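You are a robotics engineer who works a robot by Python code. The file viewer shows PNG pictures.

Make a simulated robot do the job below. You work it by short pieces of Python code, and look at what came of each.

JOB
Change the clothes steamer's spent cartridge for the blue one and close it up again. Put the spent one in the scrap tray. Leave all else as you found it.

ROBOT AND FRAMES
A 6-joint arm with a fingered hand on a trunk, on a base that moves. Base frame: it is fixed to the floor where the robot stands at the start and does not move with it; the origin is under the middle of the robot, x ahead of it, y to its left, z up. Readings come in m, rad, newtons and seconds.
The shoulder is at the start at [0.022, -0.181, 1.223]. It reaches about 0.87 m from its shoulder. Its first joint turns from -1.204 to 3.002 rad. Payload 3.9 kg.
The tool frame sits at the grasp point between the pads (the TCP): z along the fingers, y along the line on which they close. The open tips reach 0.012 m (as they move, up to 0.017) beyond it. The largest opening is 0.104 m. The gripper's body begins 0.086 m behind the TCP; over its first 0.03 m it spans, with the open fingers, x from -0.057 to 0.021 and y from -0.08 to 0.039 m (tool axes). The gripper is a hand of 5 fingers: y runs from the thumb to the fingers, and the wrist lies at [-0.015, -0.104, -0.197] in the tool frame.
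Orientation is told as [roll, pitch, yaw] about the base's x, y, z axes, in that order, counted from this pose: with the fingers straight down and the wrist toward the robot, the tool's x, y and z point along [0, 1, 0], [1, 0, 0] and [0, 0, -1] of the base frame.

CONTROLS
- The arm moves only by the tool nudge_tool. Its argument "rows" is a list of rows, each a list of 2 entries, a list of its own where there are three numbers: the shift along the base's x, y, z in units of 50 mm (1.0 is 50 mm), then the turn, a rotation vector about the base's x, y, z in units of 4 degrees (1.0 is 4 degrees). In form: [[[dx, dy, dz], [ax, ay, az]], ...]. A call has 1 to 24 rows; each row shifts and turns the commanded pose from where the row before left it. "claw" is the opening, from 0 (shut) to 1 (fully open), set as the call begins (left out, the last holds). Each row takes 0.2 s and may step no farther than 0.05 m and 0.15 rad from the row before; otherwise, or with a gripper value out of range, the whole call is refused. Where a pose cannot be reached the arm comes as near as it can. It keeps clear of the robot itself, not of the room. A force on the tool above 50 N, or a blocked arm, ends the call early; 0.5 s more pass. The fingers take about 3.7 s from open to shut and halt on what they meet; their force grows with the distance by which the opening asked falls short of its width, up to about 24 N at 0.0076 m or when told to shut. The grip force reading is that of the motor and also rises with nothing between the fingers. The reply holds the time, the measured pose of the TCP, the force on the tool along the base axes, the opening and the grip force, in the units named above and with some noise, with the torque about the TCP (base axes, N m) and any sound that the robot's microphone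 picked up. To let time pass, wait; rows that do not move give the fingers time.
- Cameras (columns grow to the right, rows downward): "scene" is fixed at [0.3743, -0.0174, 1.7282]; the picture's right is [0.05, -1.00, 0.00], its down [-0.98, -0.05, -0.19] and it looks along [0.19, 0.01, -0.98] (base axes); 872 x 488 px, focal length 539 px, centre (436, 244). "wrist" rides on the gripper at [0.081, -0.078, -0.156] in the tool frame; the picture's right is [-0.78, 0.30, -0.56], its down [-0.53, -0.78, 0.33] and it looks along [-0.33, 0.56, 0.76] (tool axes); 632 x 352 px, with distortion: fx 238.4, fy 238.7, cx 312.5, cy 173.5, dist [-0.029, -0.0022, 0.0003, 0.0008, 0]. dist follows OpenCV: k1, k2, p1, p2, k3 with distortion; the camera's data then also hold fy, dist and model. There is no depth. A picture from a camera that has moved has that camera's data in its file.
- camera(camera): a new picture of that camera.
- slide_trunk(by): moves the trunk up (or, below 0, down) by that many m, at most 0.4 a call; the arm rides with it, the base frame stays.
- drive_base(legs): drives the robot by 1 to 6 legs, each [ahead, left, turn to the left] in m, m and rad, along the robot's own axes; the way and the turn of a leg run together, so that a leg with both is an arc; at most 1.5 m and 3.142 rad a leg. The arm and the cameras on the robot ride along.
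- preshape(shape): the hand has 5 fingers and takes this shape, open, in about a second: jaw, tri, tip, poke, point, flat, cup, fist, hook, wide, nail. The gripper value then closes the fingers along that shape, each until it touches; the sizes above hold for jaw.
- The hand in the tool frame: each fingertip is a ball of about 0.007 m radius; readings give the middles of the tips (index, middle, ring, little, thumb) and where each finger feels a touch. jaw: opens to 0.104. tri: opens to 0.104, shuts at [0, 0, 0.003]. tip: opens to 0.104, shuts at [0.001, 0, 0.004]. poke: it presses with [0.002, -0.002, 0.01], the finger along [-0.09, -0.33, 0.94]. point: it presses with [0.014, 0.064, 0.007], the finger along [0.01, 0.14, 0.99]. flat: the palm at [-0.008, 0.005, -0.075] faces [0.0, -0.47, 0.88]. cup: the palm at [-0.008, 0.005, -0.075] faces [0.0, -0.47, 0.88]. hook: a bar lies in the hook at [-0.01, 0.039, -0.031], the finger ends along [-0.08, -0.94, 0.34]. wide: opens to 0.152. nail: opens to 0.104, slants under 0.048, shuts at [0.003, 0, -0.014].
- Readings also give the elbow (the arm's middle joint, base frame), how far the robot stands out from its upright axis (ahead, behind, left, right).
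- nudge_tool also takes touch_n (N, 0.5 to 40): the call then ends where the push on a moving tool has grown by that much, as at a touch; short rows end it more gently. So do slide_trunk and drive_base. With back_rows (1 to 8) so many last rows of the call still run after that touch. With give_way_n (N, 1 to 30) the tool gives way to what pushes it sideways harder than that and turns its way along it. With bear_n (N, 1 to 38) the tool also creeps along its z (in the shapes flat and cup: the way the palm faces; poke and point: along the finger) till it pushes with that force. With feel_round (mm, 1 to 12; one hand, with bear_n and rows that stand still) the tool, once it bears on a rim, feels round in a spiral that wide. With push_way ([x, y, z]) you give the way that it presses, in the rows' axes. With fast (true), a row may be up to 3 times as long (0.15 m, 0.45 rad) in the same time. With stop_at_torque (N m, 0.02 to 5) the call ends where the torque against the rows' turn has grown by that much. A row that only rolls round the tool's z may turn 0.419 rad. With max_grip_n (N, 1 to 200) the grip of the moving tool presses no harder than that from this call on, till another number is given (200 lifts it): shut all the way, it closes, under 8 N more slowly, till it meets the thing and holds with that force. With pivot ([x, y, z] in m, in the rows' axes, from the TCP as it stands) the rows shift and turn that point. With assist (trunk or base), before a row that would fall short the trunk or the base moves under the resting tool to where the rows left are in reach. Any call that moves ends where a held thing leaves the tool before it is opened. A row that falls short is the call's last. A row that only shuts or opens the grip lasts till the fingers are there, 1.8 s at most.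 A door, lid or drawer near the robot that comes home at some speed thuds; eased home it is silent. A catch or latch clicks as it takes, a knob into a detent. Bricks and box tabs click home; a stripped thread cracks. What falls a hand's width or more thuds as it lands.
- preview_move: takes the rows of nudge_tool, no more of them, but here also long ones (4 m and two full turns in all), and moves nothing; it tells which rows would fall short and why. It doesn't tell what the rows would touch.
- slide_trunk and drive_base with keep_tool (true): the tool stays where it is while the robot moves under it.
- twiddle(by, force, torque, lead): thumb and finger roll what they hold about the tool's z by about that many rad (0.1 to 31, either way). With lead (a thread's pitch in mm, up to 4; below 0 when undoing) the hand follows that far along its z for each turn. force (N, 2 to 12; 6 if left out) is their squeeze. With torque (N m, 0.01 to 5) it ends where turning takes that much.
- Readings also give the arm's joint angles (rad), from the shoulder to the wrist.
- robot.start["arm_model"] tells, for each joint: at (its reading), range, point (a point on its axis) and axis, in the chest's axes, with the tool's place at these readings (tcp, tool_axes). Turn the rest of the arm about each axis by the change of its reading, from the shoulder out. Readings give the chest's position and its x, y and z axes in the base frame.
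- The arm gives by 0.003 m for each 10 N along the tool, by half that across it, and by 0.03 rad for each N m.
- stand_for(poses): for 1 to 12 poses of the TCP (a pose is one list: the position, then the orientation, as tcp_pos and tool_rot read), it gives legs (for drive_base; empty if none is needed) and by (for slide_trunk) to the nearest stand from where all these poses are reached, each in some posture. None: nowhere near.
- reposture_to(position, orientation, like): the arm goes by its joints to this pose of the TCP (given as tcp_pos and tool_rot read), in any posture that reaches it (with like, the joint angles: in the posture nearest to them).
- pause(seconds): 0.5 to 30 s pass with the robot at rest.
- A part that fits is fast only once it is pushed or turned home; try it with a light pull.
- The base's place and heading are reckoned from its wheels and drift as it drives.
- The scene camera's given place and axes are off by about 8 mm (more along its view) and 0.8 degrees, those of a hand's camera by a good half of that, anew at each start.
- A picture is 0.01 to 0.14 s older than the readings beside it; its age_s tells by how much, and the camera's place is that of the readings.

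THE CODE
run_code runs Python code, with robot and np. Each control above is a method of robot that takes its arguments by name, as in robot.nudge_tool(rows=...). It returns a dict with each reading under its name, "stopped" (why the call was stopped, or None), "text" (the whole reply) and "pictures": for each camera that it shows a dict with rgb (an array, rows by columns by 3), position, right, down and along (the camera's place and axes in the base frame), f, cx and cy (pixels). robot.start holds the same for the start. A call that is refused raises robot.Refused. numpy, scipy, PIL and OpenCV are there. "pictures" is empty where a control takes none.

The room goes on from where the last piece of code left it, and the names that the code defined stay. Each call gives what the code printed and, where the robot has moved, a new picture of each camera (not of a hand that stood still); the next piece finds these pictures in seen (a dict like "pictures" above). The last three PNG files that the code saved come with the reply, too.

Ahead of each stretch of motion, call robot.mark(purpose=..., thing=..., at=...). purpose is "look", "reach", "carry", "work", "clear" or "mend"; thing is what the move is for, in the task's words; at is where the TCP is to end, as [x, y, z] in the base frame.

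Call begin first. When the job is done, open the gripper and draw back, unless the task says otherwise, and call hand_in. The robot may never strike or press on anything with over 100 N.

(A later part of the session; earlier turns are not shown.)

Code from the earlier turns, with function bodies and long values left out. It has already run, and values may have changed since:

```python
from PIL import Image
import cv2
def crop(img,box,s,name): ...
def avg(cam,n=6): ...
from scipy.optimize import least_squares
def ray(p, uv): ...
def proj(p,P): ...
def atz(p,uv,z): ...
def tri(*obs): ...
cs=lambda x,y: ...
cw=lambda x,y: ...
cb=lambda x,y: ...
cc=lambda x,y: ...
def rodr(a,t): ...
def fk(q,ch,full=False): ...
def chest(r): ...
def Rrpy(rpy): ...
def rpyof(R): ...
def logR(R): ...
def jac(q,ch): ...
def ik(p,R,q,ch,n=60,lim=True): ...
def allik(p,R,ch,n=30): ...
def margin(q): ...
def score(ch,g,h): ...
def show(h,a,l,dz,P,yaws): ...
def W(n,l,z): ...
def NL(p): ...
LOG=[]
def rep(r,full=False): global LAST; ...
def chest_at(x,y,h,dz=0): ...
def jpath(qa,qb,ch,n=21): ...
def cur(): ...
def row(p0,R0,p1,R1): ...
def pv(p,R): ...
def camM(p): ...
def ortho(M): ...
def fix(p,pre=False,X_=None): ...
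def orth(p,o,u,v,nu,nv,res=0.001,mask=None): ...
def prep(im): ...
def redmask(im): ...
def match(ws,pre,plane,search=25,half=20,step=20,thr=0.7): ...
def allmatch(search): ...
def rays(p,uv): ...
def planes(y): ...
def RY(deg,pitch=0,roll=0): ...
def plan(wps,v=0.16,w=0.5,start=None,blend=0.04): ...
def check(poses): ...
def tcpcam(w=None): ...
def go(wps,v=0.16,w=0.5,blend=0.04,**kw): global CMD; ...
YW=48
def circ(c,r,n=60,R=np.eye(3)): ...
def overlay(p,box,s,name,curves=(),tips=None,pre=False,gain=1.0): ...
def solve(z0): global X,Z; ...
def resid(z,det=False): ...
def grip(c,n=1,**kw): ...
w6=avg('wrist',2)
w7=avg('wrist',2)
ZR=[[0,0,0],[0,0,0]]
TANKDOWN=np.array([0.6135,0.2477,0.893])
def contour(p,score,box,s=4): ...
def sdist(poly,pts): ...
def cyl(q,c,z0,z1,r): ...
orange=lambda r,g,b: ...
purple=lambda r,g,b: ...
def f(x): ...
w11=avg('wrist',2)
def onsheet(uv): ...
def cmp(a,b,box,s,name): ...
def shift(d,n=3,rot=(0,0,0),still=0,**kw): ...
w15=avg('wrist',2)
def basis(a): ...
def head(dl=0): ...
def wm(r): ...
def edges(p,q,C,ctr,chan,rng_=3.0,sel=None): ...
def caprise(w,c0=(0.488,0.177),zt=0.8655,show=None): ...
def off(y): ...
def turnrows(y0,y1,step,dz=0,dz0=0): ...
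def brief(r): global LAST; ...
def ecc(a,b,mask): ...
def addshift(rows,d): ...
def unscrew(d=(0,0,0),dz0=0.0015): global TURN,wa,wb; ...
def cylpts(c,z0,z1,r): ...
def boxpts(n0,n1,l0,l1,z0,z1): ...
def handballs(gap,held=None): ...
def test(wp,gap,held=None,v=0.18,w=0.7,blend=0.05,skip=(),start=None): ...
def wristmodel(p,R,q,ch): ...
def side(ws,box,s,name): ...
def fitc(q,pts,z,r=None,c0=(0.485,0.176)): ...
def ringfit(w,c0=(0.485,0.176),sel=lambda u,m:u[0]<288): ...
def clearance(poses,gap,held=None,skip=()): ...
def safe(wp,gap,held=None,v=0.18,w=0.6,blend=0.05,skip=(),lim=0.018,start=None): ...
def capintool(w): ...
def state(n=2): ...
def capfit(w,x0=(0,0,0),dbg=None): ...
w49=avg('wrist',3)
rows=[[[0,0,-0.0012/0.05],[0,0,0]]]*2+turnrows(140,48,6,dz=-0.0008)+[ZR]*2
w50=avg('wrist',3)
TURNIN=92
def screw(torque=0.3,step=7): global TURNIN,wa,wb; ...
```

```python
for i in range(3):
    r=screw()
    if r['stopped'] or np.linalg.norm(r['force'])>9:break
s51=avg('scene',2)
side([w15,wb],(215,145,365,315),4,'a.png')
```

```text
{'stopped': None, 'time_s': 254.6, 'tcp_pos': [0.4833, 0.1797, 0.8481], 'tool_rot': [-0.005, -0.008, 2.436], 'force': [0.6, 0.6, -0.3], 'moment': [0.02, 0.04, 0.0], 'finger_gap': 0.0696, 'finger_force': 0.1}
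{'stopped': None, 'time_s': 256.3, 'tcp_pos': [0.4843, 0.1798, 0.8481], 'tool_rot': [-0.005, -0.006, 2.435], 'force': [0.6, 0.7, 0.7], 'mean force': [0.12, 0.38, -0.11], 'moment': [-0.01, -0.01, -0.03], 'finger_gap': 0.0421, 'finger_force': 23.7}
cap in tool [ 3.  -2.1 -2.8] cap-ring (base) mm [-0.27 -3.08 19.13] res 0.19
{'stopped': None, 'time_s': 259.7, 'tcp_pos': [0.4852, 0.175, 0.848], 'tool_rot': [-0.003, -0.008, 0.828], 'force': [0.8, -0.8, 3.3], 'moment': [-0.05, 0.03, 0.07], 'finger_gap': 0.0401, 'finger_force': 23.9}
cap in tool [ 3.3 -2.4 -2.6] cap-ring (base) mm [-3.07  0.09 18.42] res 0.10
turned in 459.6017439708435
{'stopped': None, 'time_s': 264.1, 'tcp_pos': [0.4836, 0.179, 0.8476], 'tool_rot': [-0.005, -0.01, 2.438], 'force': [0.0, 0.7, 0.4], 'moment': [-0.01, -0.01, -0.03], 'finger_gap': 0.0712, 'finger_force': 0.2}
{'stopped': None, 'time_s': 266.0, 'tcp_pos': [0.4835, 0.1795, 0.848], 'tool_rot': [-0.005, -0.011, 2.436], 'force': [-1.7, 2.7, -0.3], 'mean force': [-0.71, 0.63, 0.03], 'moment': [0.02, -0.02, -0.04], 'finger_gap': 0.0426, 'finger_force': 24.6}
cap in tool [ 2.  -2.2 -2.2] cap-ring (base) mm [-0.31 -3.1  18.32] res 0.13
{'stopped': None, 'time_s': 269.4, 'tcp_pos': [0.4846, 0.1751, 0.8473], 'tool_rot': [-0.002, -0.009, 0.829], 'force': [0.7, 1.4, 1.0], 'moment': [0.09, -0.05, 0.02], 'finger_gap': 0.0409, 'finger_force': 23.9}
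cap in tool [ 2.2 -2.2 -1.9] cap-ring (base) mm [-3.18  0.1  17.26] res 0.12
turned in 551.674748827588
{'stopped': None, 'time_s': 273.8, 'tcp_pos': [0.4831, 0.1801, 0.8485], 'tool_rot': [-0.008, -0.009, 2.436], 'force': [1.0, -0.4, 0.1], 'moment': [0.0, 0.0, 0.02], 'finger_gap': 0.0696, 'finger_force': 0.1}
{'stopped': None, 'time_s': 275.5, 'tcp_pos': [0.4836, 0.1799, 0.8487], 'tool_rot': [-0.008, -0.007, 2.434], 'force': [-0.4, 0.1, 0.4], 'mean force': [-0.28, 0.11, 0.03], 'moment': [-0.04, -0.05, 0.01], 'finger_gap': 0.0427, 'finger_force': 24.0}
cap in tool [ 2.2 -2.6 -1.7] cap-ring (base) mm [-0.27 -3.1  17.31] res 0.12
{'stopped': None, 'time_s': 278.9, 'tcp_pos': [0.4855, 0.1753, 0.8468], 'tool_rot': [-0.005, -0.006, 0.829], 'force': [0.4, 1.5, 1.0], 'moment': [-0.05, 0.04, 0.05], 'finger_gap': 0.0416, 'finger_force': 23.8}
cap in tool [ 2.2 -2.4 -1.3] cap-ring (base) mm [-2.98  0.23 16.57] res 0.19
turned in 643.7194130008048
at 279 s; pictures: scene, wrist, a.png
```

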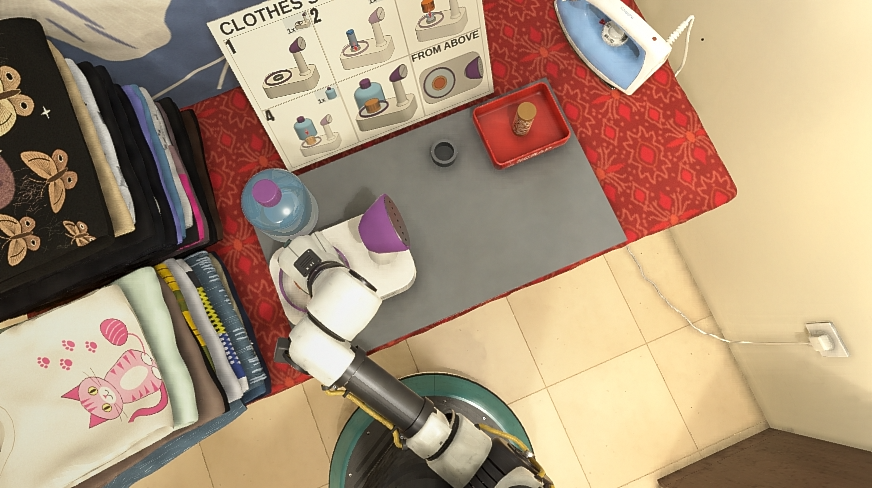

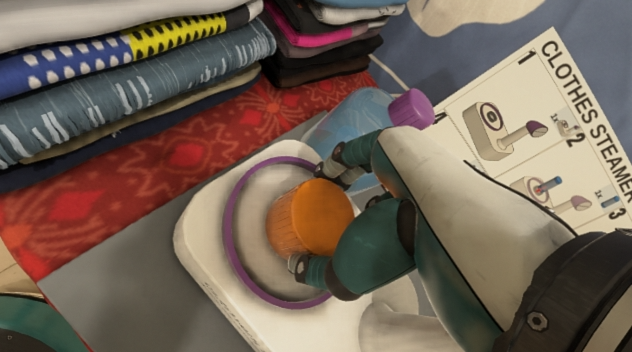

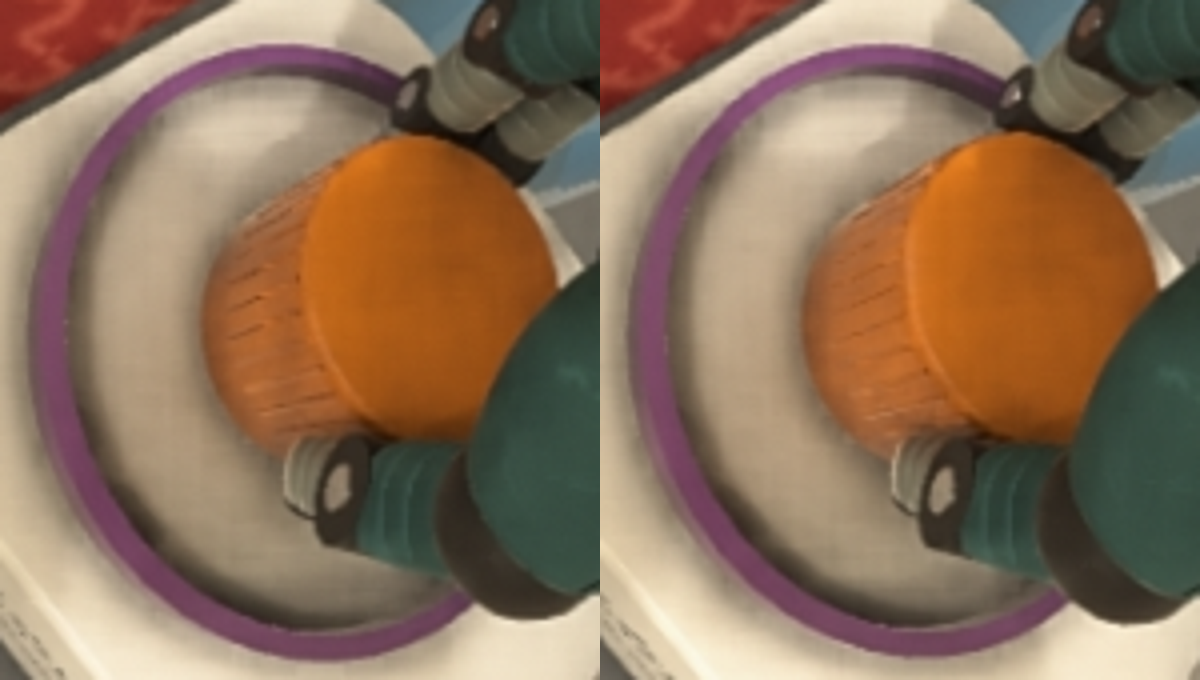

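```python
def rewind(yto=140):
    global wa
    r=robot.nudge_tool(rows=[ZR],claw=0.66);LOG.append({k:v for k,v in r.items() if k!='pictures'})
    w=avg('wrist',2);t,R=tcpcam(w);x=ringfit(w,(0.485,0.177),lambda u,m:u[0]<305 or (u[1]>295 and u[0]<322))
    d=0.6*((x-t)-R@np.array([-0.0003,0.0003,0]));d[2]=np.clip(0.846-(t[2]+r['tcp_pos'][2])/2,0,0.004)
    assert np.abs(d).max()<0.0045 and r['finger_gap']>0.064
    r=brief(robot.nudge_tool(rows=addshift(turnrows(48,yto,8),d)))
    assert not r['stopped'] and np.linalg.norm(r['force'])<3
    brief(robot.nudge_tool(rows=[ZR],claw=0))
    wa=avg('wrist',2);capfit(wa)
def yawrows(ys,dz):
    ys=np.array(ys,float);zs=dz*(ys-ys[0])/(ys[-1]-ys[0])
    return [[[float(x) for x in (off(ys[i+1])-off(ys[i])+[0,0,zs[i+1]-zs[i]])/0.05],[0,0,float(ys[i+1]-ys[i])/4]] for i in range(len(ys)-1)]
rewind()
ys=np.r_[140,136,129,122,115,108,101,96,np.linspace(92,48,17)]
r=brief(robot.nudge_tool(rows=yawrows(ys,-0.002),stop_at_torque=0.3))
wb=avg('wrist',3);capfit(wb);TURNIN+=np.degrees(rpyof(tcpcam(wa)[1])[2]-r['tool_rot'][2]);print('turned in',TURNIN)
s52=avg('scene',2);cmp(s51,s52,(230,160,450,340),4,'b.png')
```

```text
{'stopped': None, 'time_s': 283.2, 'tcp_pos': [0.4839, 0.18, 0.8471], 'tool_rot': [-0.003, -0.009, 2.441], 'force': [0.3, 0.9, 0.2], 'moment': [-0.02, 0.04, 0.0], 'finger_gap': 0.0686, 'finger_force': 0.2}
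{'stopped': None, 'time_s': 284.9, 'tcp_pos': [0.4854, 0.1795, 0.8464], 'tool_rot': [-0.003, -0.008, 2.438], 'force': [-1.1, 0.0, 0.3], 'mean force': [-0.46, 0.14, -0.08], 'moment': [0.01, 0.02, -0.02], 'finger_gap': 0.0423, 'finger_force': 24.3}
cap in tool [ 2.2 -2.3 -2.9] cap-ring (base) mm [-0.36 -3.09 16.55] res 0.19
{'stopped': 'stopped in row 21: the torque grew by the amount asked; the commanded pose is now the measured one', 'time_s': 291.5, 'tcp_pos': [0.4853, 0.1755, 0.8455], 'tool_rot': [-0.001, -0.01, 1.079], 'force': [1.1, 1.1, 1.2], 'moment': [0.06, -0.02, 0.15], 'finger_gap': 0.0402, 'finger_force': 23.4}
cap in tool [ 3.  -2.3 -2.7] cap-ring (base) mm [-3.26 -0.62 15.84] res 0.10
turned in 721.5549573229765
at 291 s; pictures: scene, wrist, b.png
```

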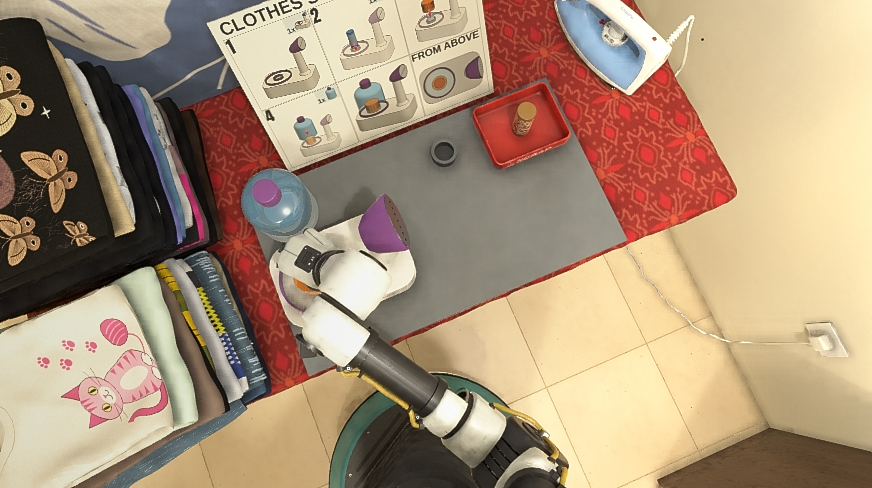

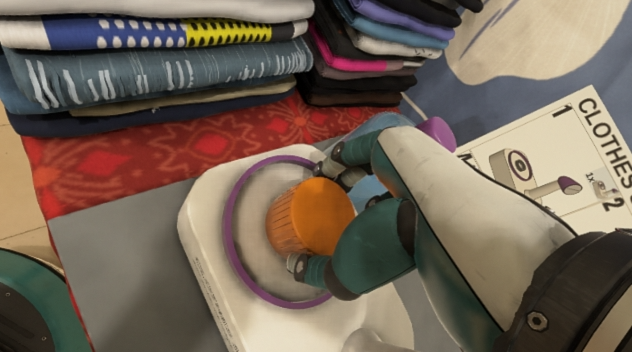

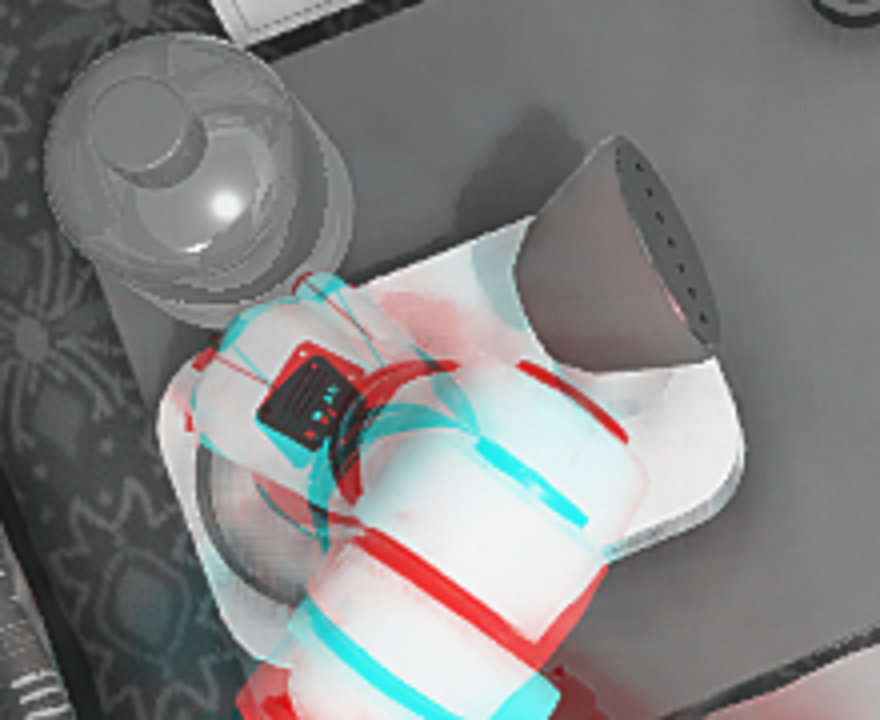

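```python
r=brief(robot.nudge_tool(rows=[[[0,0,0],[0,0,-1/4]]]*10,stop_at_torque=0.33))
w53=avg('wrist',3);capfit(w53)
s53=avg('scene',2);cmp(s52,s53,(230,160,450,340),4,'b.png')
```

```text
{'stopped': 'stopped in row 9: the torque grew by the amount asked; the commanded pose is now the measured one', 'time_s': 294.4, 'tcp_pos': [0.4851, 0.1753, 0.8454], 'tool_rot': [0.003, -0.004, 0.954], 'force': [1.5, 0.9, -1.2], 'moment': [-0.01, 0.04, 0.44], 'finger_gap': 0.0396, 'finger_force': 24.0}
cap in tool [ 2.7 -2.6 -2.9] cap-ring (base) mm [-2.94 -0.27 16.2 ] res 0.10
at 294 s; pictures: scene, wrist, b.png
```

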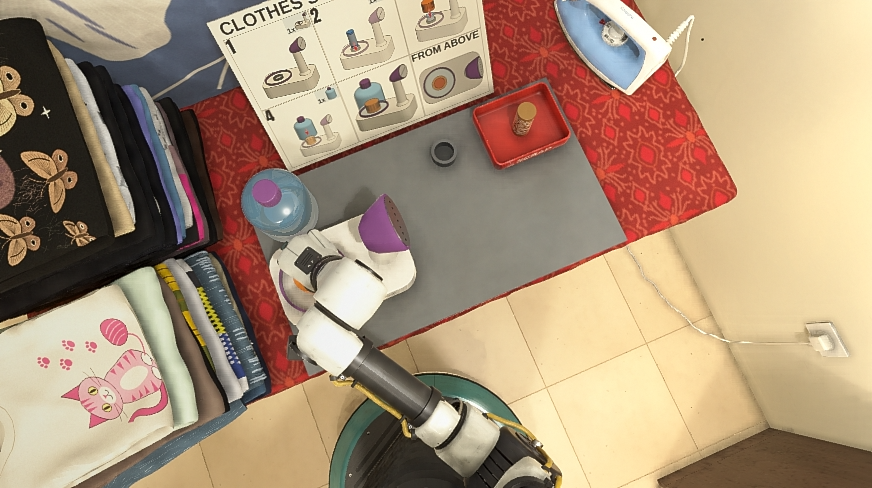

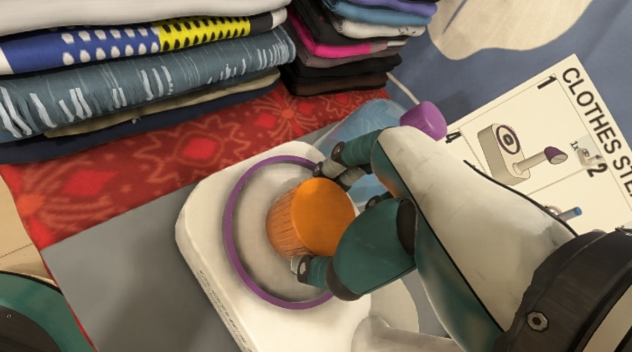

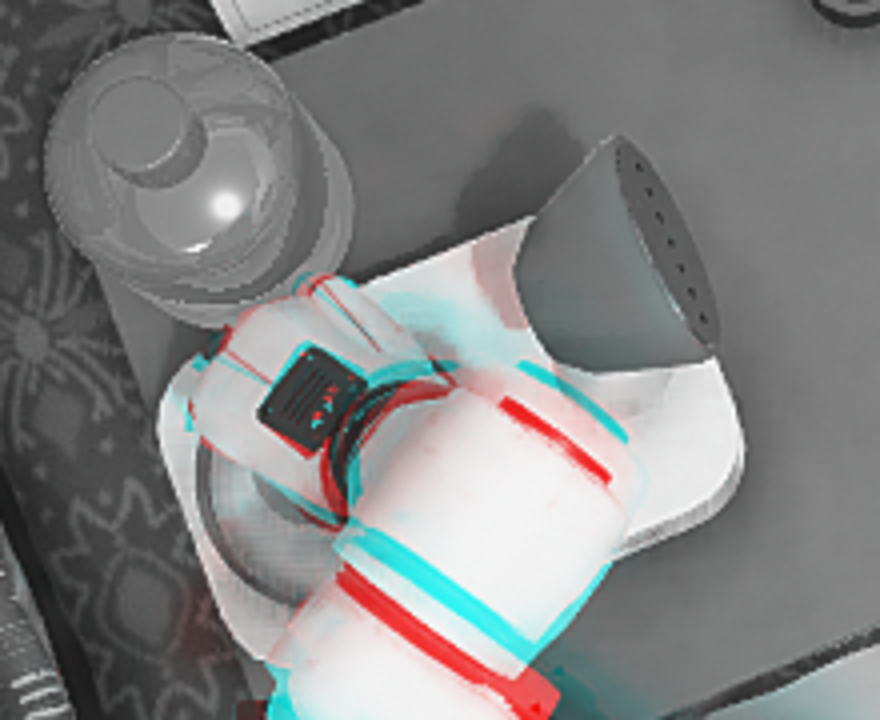

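```python
def unwrap(w):
    q=fix(w);rr=ringfit(w,(0.485,0.177) if w is not w11 else (0.489,0.168),lambda u,m:u[0]<305 or (u[1]>295 and u[0]<322))
    a=np.radians(np.arange(130,260,0.1));z=np.linspace(0.035,-0.008,130)
    A,Zz=np.meshgrid(a,z);P=np.stack([rr[0]+0.027*np.cos(A),rr[1]+0.027*np.sin(A),rr[2]+Zz],-1).reshape(-1,3)
    uv=proj(q,P).astype(np.float32).reshape(*A.shape,2)-0.5
    return cv2.remap(w['rgb'],uv[...,0],uv[...,1],cv2.INTER_CUBIC)
Image.fromarray(np.vstack([unwrap(w) for w in(w11,w15,wb,w53)])).save('a.png')
side([wb,w53],(255,170,345,270),8,'b.png')
```

```text
at 294 s; pictures: a.png, b.png
```

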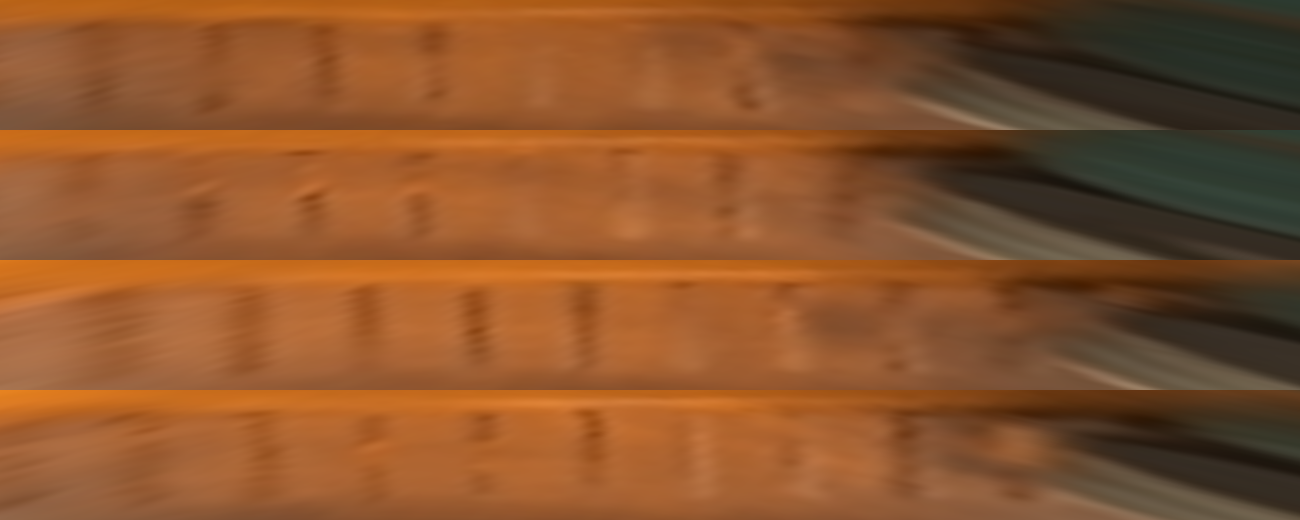

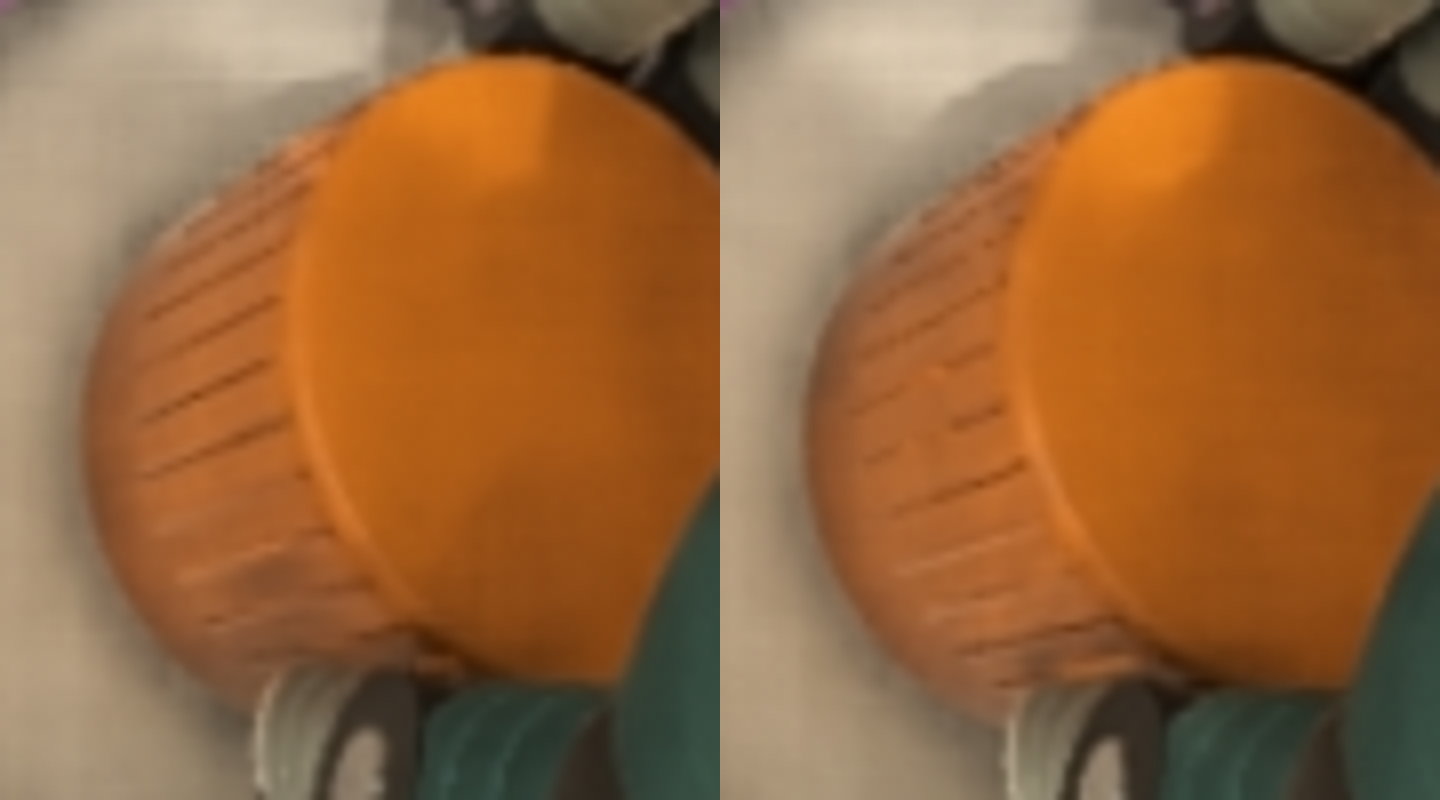

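```python
robot.mark(purpose='clear',thing='orange cap',at=[0.485,0.175,0.9])
r=grip(0.68)
m=tcpcam();CMD=((m[0]+np.array(r['tcp_pos']))/2,m[1])
w54=avg('wrist',2)
wp=[(CMD[0]+[0,0,0.085],RY(51)),(TANKDOWN+[-0.03,-0.017,0.062],RY(YW)),(TANKDOWN+[0,0,0.04],RY(YW))]
safe(wp,0.07,None,v=0.14,blend=0.035,lim=0.008)
assert r['finger_gap']>0.064
robot.mark(purpose='reach',thing='water tank',at=[float(x) for x in TANKDOWN])
r=go(wp,v=0.14,w=0.6,blend=0.035)
w55=avg('wrist',3);s55=avg('scene',2)
TK=np.array([0.6118,0.2455,0.906])
overlay(w55,(190,150,360,310),6,'a.png',[circ(TK,0.019),circ(TK-[0,0,0.028],0.019)])
```

```text
{'stopped': None, 'time_s': 295.9, 'tcp_pos': [0.4844, 0.1763, 0.8458], 'tool_rot': [0.004, -0.003, 0.941], 'force': [-0.4, -0.2, -0.5], 'mean force': [0.69, 0.26, 0.25], 'moment': [0.0, 0.03, 0.01], 'finger_gap': 0.0707, 'finger_force': 0.1, 'shape': 'tri', 'fingertips': [[0.0094, 0.043, 0.0041], [-0.0087, 0.0436, 0.0035], [-0.0255, -0.0059, -0.0564], [-0.0359, -0.0087, -0.0621], [0.0002, -0.044, 0.0031]], 'joint angles': [-0.016, 0.08, 0.0, 1.848, 0.082, -1.18, 0.003], "joints allow a turn about the tool's z of": [0.175, -1.92]}
  cam-tcp [0.4847, 0.1771, 0.8451] [ 0.002 -0.004  0.94 ]
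11 rows, max step 0.025 m 0.016 rad err 0.0000 smin 0.097 margin 0.48 q2min 0.08 {'head': (0.02, 0, 396), 'deck': (0.012, 0, 2), 'tank': (0.022, 11, 2), 'blue': (0.266, 0, 8), 'tray': (0.333, 0, 393), 'sheet': (0.106, 11, 1), 'stacks': (0.065, 11, 3), 'spent': (0.365, 0, 393)}
every row is in reach
{'stopped': None, 'time_s': 298.8, 'tcp_pos': [0.6149, 0.247, 0.9326], 'tool_rot': [0.003, 0.001, 0.837], 'force': [-1.0, -0.1, -0.3], 'moment': [0.0, -0.01, 0.03], 'finger_gap': 0.0706, 'finger_force': 0.0, 'shape': 'tri', 'fingertips': [[0.0094, 0.043, 0.0041], [-0.0087, 0.0436, 0.0035], [-0.0251, -0.0069, -0.0548], [-0.036, -0.0081, -0.0619], [0.0002, -0.044, 0.0031]], 'joint angles': [0.454, 0.187, 0.0, 1.494, 0.14, -1.3, 0.066], "joints allow a turn about the tool's z of": [1.92, -1.396]}
  cmd [0.6135, 0.2477, 0.933] cam-tcp [0.6146, 0.2472, 0.9318] [0.002 0.001 0.838]
at 299 s; pictures: scene, wrist, a.png
```

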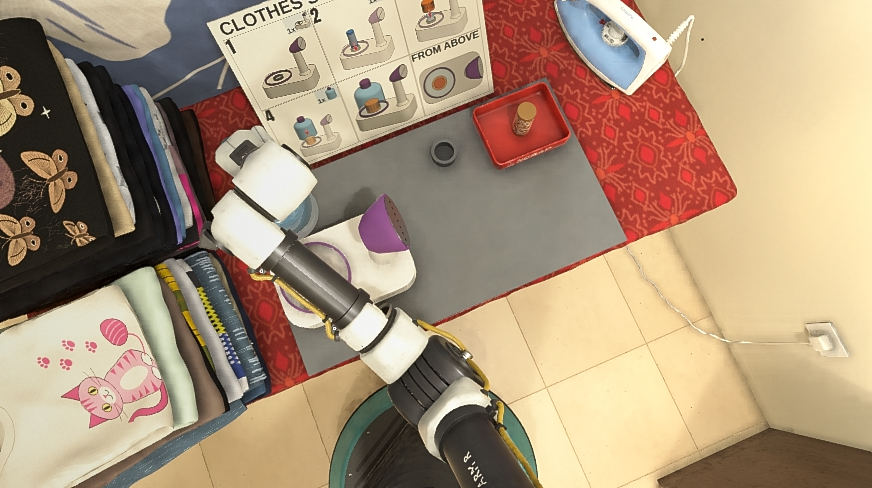

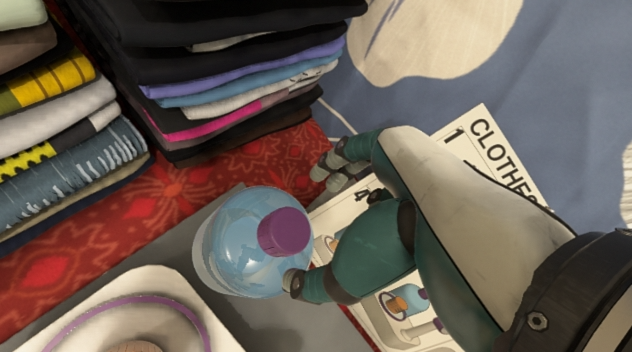

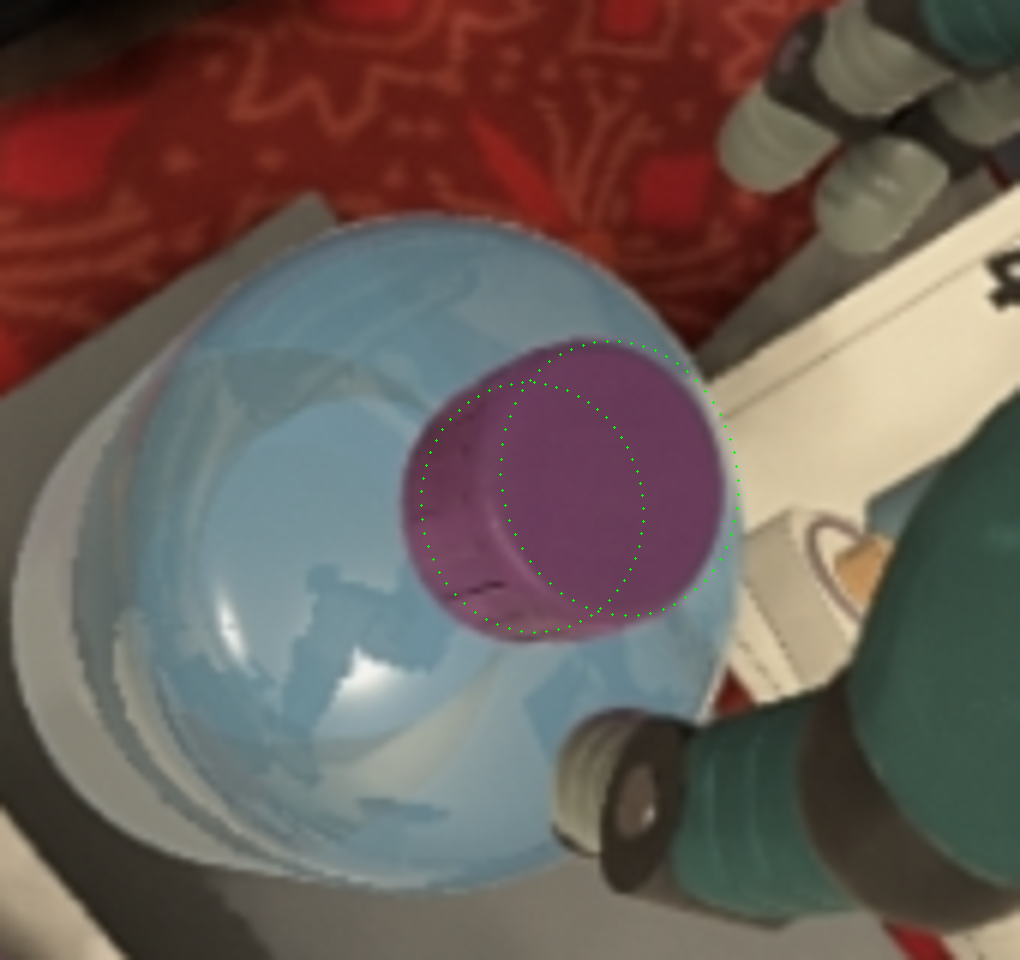

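```python
q55=fix(w55);K2=atz(q55,proj(q55,TK)[0]+[-2.6,0],0.906);print(K2*1000)
CMD=(np.array([0.6147,0.2471,0.9322]),RY(YW))
G6=np.array([K2[0]+0.0012,K2[1]+0.0012,0.8915])
r=go([(G6+[0,0,0.022],RY(YW)),(G6,RY(YW))],v=0.07,claw=0.56)
w56=avg('wrist',2)
if not r['stopped'] and np.linalg.norm(r['force'])<3: r=grip(0)
w57=avg('wrist',3)
side([w56,w57,w6],(180,150,360,320),2.8,'a.png')
```

```text
[609.399 246.165 906.   ]
{'stopped': None, 'time_s': 300.2, 'tcp_pos': [0.6097, 0.248, 0.8928], 'tool_rot': [0.003, 0.001, 0.837], 'force': [-0.1, 0.3, 0.3], 'moment': [0.03, 0.0, 0.0], 'finger_gap': 0.0574, 'finger_force': 0.1, 'shape': 'tri', 'fingertips': [[0.0092, 0.0361, 0.0038], [-0.0087, 0.0356, 0.0038], [-0.0251, -0.0069, -0.0548], [-0.0371, -0.0082, -0.0618], [0.0001, -0.0364, 0.0031]], 'joint angles': [0.419, 0.168, 0.0, 1.417, 0.122, -1.19, 0.059], "joints allow a turn about the tool's z of": [1.745, -1.396]}
  cmd [0.6106, 0.2474, 0.8915] cam-tcp [0.6095, 0.2471, 0.8911] [0.002 0.002 0.836]
{'stopped': None, 'time_s': 302.1, 'tcp_pos': [0.6096, 0.2476, 0.893], 'tool_rot': [0.003, 0.001, 0.837], 'force': [0.7, -1.1, -0.1], 'mean force': [0.13, -0.1, 0.11], 'moment': [-0.01, 0.02, 0.01], 'finger_gap': 0.03, 'finger_force': 17.2, 'shape': 'tri', 'fingertips': [[0.0087, 0.0203, 0.0045], [-0.0095, 0.0198, 0.0042], [-0.024, -0.007, -0.0601], [-0.0366, -0.0082, -0.0661], [0.0003, -0.0267, 0.0034]], 'touch': [[0.007, 0.0161, 0.0042], [-0.0061, 0.0164, 0.0041], None, None, [0.0, -0.0218, 0.003]], 'joint angles': [0.419, 0.168, 0.0, 1.419, 0.122, -1.19, 0.059], "joints allow a turn about the tool's z of": [1.745, -1.396]}
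  cam-tcp [0.6094, 0.2468, 0.8914] [0.002 0.002 0.836]
at 302 s; pictures: scene, wrist, a.png
```

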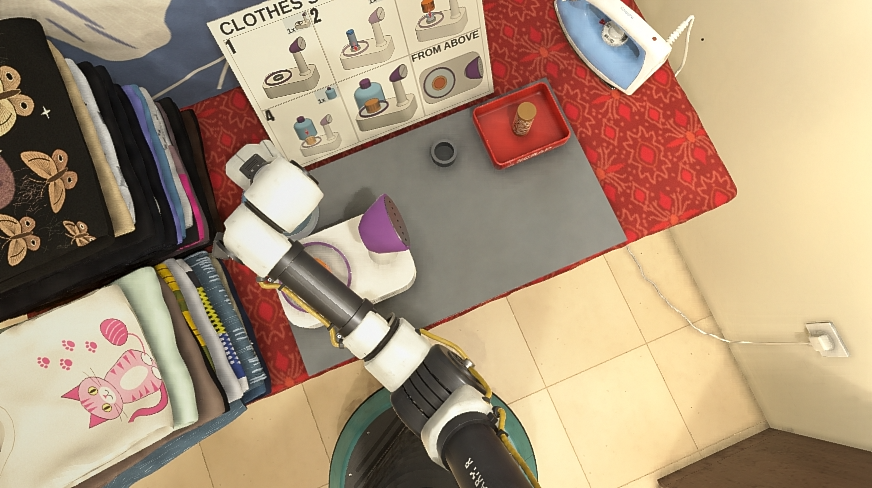

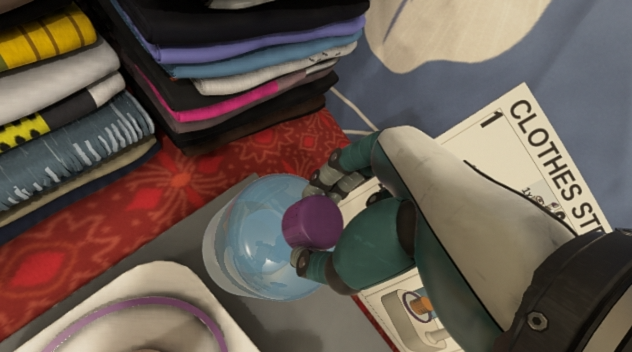

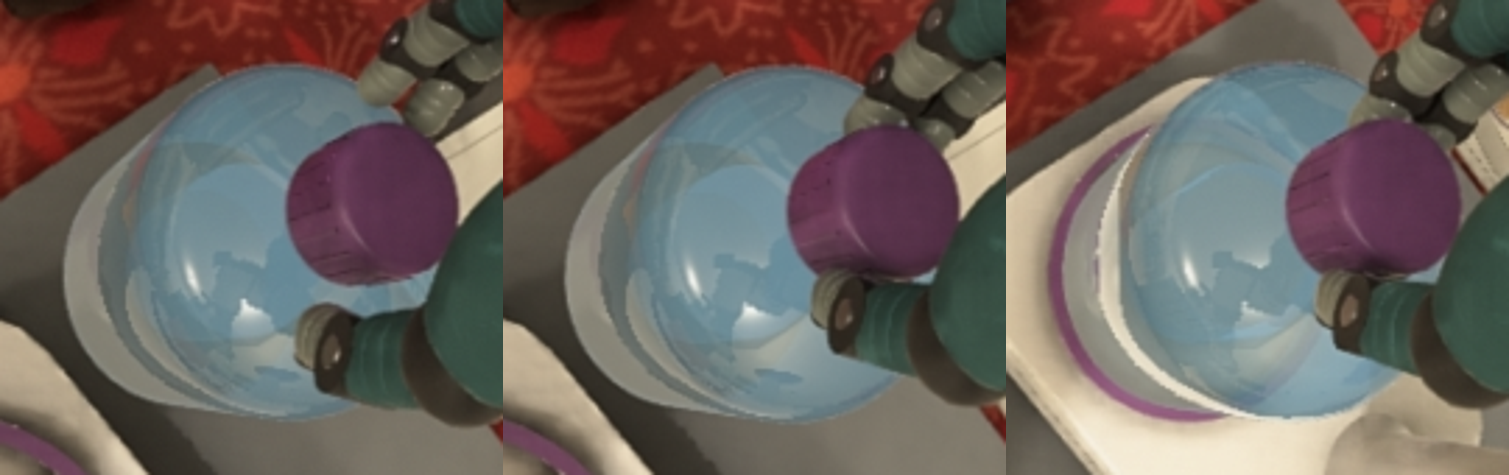

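```python
robot.mark(purpose='carry',thing='water tank, back into its ring on the steamer',at=[0.4865,0.1765,0.953])
CMD=(np.array([0.6096,0.2473,0.892]),RY(YW))
TP=np.array([0.4862,0.1765,1.008])
wp=[(CMD[0]+[0,0,0.14],RY(YW)),(TP+[0.006,0.003,0.02],RY(YW)),(TP,RY(YW))]
print([(NL(p)*1000).round().tolist() for p,_ in plan(wp,0.11,0.5,blend=0.04)[1]])
r=go(wp,v=0.11,blend=0.04)
w58=avg('wrist',4);s58=avg('scene',2)
side([w7,w58],(175,165,305,315),5.8,'a.png');side([w57,w58],(175,165,305,315),5.8,'b.png')
```

```text
[[658.0, -18.0, 892.0], [658.0, -18.0, 899.0], [658.0, -18.0, 913.0], [658.0, -18.0, 935.0], [658.0, -18.0, 956.0], [658.0, -18.0, 977.0], [657.0, -18.0, 998.0], [650.0, -19.0, 1018.0], [633.0, -21.0, 1029.0], [612.0, -23.0, 1031.0], [591.0, -25.0, 1030.0], [570.0, -28.0, 1029.0], [548.0, -30.0, 1028.0], [528.0, -32.0, 1024.0], [518.0, -33.0, 1015.0], [516.0, -33.0, 1008.0]]
{'stopped': None, 'time_s': 305.6, 'tcp_pos': [0.4889, 0.1794, 1.0087], 'tool_rot': [0.003, -0.001, 0.837], 'force': [-0.6, 0.3, -1.2], 'moment': [0.01, 0.0, -0.01], 'finger_gap': 0.0274, 'finger_force': 24.0, 'shape': 'tri', 'fingertips': [[0.0106, 0.0202, 0.004], [-0.0099, 0.0208, 0.0039], [-0.025, -0.0038, -0.0652], [-0.0366, -0.0051, -0.0699], [0.0005, -0.0263, 0.0031]], 'touch': [[0.0075, 0.0162, 0.0044], [-0.0068, 0.0159, 0.0042], None, None, [0.0004, -0.0204, 0.0025]], 'joint angles': [0.206, 0.066, 0.0, 2.168, 0.01, -1.726, 0.098], "joints allow a turn about the tool's z of": [0.349, -1.571]}
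  cmd [0.4862, 0.1765, 1.008] cam-tcp [0.4887, 0.1784, 1.009] [ 0.003 -0.003  0.838]
at 306 s; pictures: scene, wrist, a.png, b.png
```

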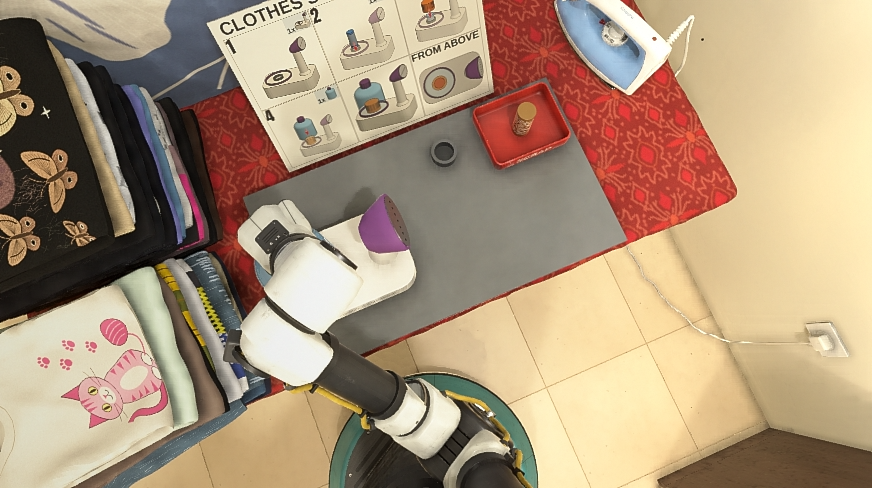

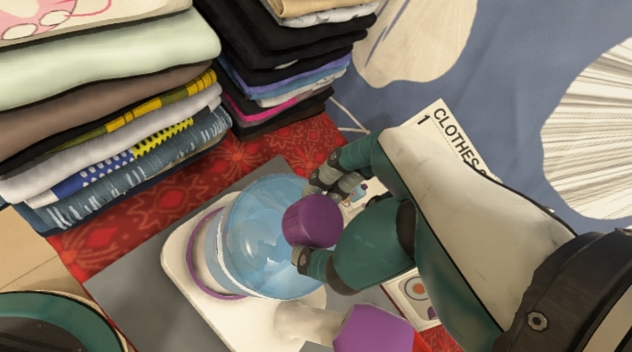

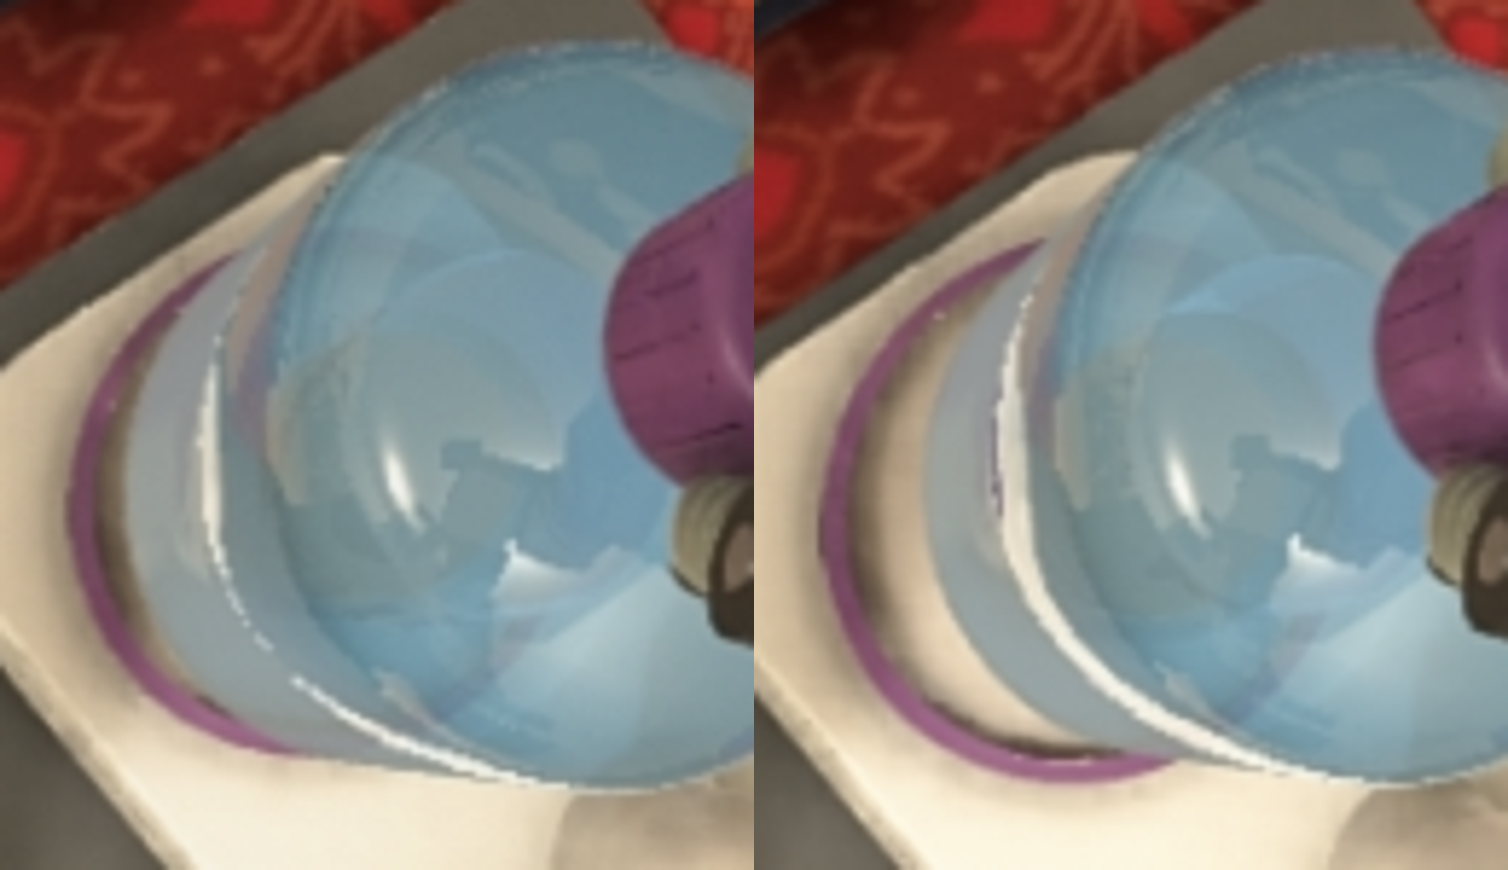

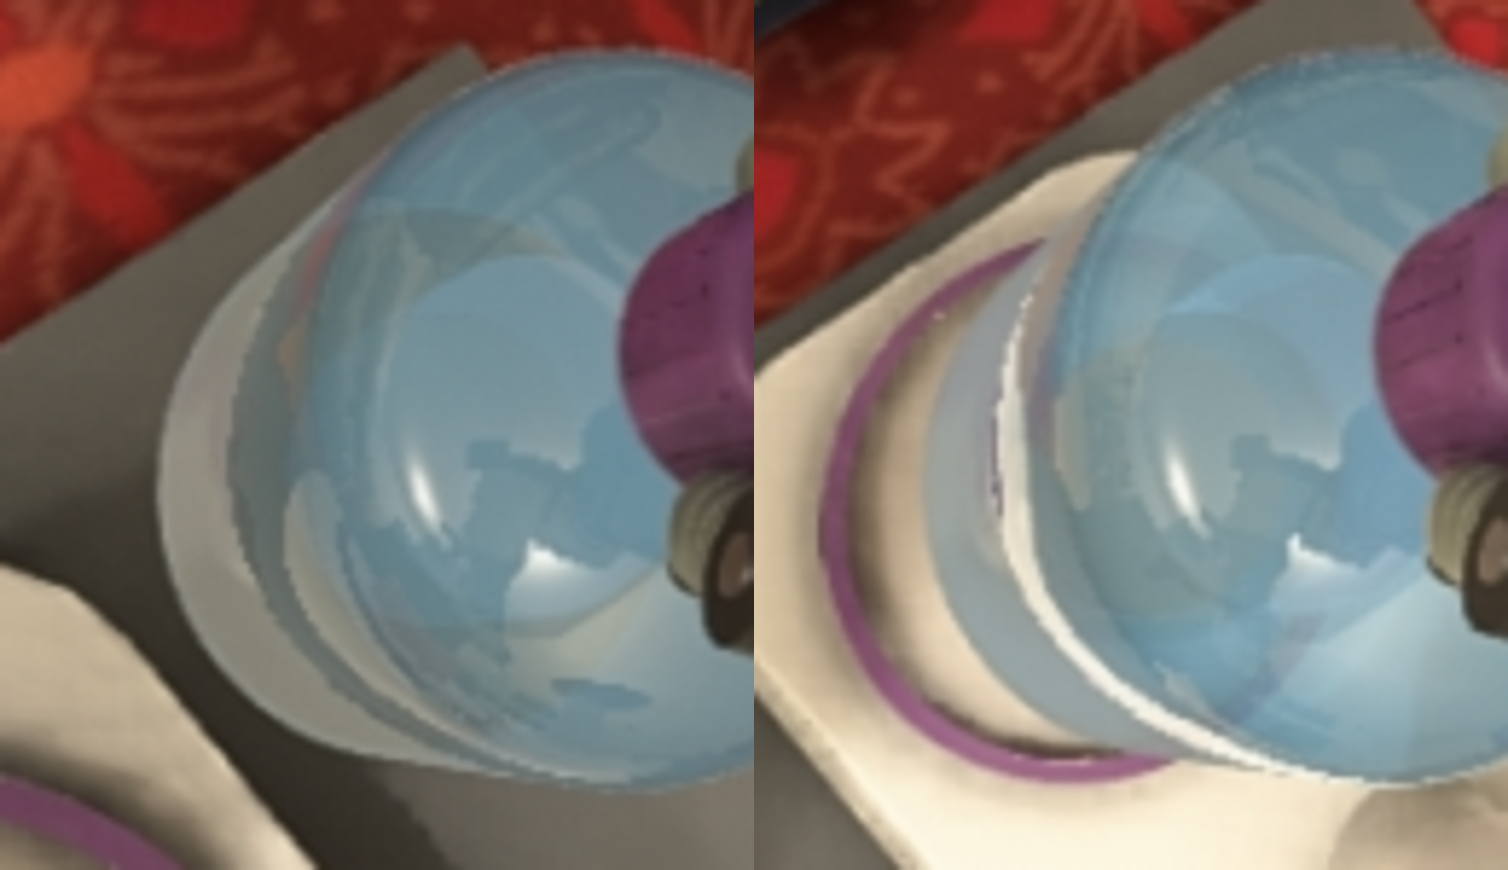

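```python
def tankbottom(w,z,c0,chan,r=0.0545,show=None):
    q=fix(w);x=np.array(c0,float)
    for rg in(5,3,2):
        C=circ([*x,z],r,240);e=edges(w,q,C,[*x,z],chan,rg,lambda u,m:(m[0]<-0.75 or (m[0]<-0.3 and m[1]>0)))
        so=least_squares(lambda x:sdist(proj(q,circ([*x,z],r,120)),e),x,loss='soft_l1',f_scale=0.3,x_scale=0.001);x=so.x
    print('bottom',(x*1000).round(1),'res %.2f'%np.median(np.abs(so.fun)),'free r',fitc(q,e,z,None,x));return x
t57=tcpcam(w57)[0];t58=tcpcam(w58)[0]
b57=tankbottom(w57,t57[2]-0.1335,(0.609,0.246),w57['rgb'].astype(float).mean(2));print((b57-t57[:2])*1000)
bl=lambda w:np.log(w['rgb'][...,2]+8.)+np.log(w['rgb'][...,1]+8.)-2*np.log(w['rgb'][...,0]+8.)
b58=tankbottom(w58,t58[2]-0.1335,(0.490,0.180),bl(w58));print((b58-t58[:2])*1000)
q58=fix(w58);L=np.log(w58['rgb'].astype(float)+8);pc=(L[...,0]+L[...,2])/2-L[...,1];x=np.array([0.4855,0.1755])
for rg in(4,2):
    e1=edges(w58,q58,circ([*x,0.828],0.0603,200),[*x,0.828],pc,rg,lambda u,m:(m[0]<-0.55 or (m[0]<0.2 and m[1]>0)))
    x=least_squares(lambda x:sdist(cyl(q58,x,0.8235,0.8315,0.0603),e1),x,loss='soft_l1',f_scale=0.3,x_scale=0.001).x
print('ring',x*1000,'offset',(b58-x)*1000)
def knob(w):
    q=fix(w);t,R=tcpcam(w);c=contour(w,purple,(275,185,350,255));c=c[(c[:,1]<238)]
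    so=least_squares(lambda x:sdist(cyl(q,x,t[2]-0.014,t[2]+0.0135,0.0198),c),t[:2],loss='soft_l1',f_scale=0.5,x_scale=0.001);return (so.x-t[:2])*1000
print('knob-tcp',knob(w57),knob(w58))
overlay(w58,(175,165,305,315),6.5,'a.png',[circ([*b58,t58[2]-0.1335],0.0545,100),circ([*x,0.8315],0.0603,100),circ([*x,0.8315],0.0562,100)])
```

```text
bottom [607.8 243.5] res 0.12 free r (array([609. , 243.6,  55.6]), np.float64(0.07))
[-1.618 -3.243]
bottom [489.6 175.9] res 0.11 free r (array([491.4, 175.8,  56.1]), np.float64(0.14))
[ 0.95  -2.525]
ring [485.005 175.899] offset [ 4.638 -0.044]
knob-tcp [-2.175 -3.011] [-1.636 -2.499]
at 306 s; pictures: a.png
```

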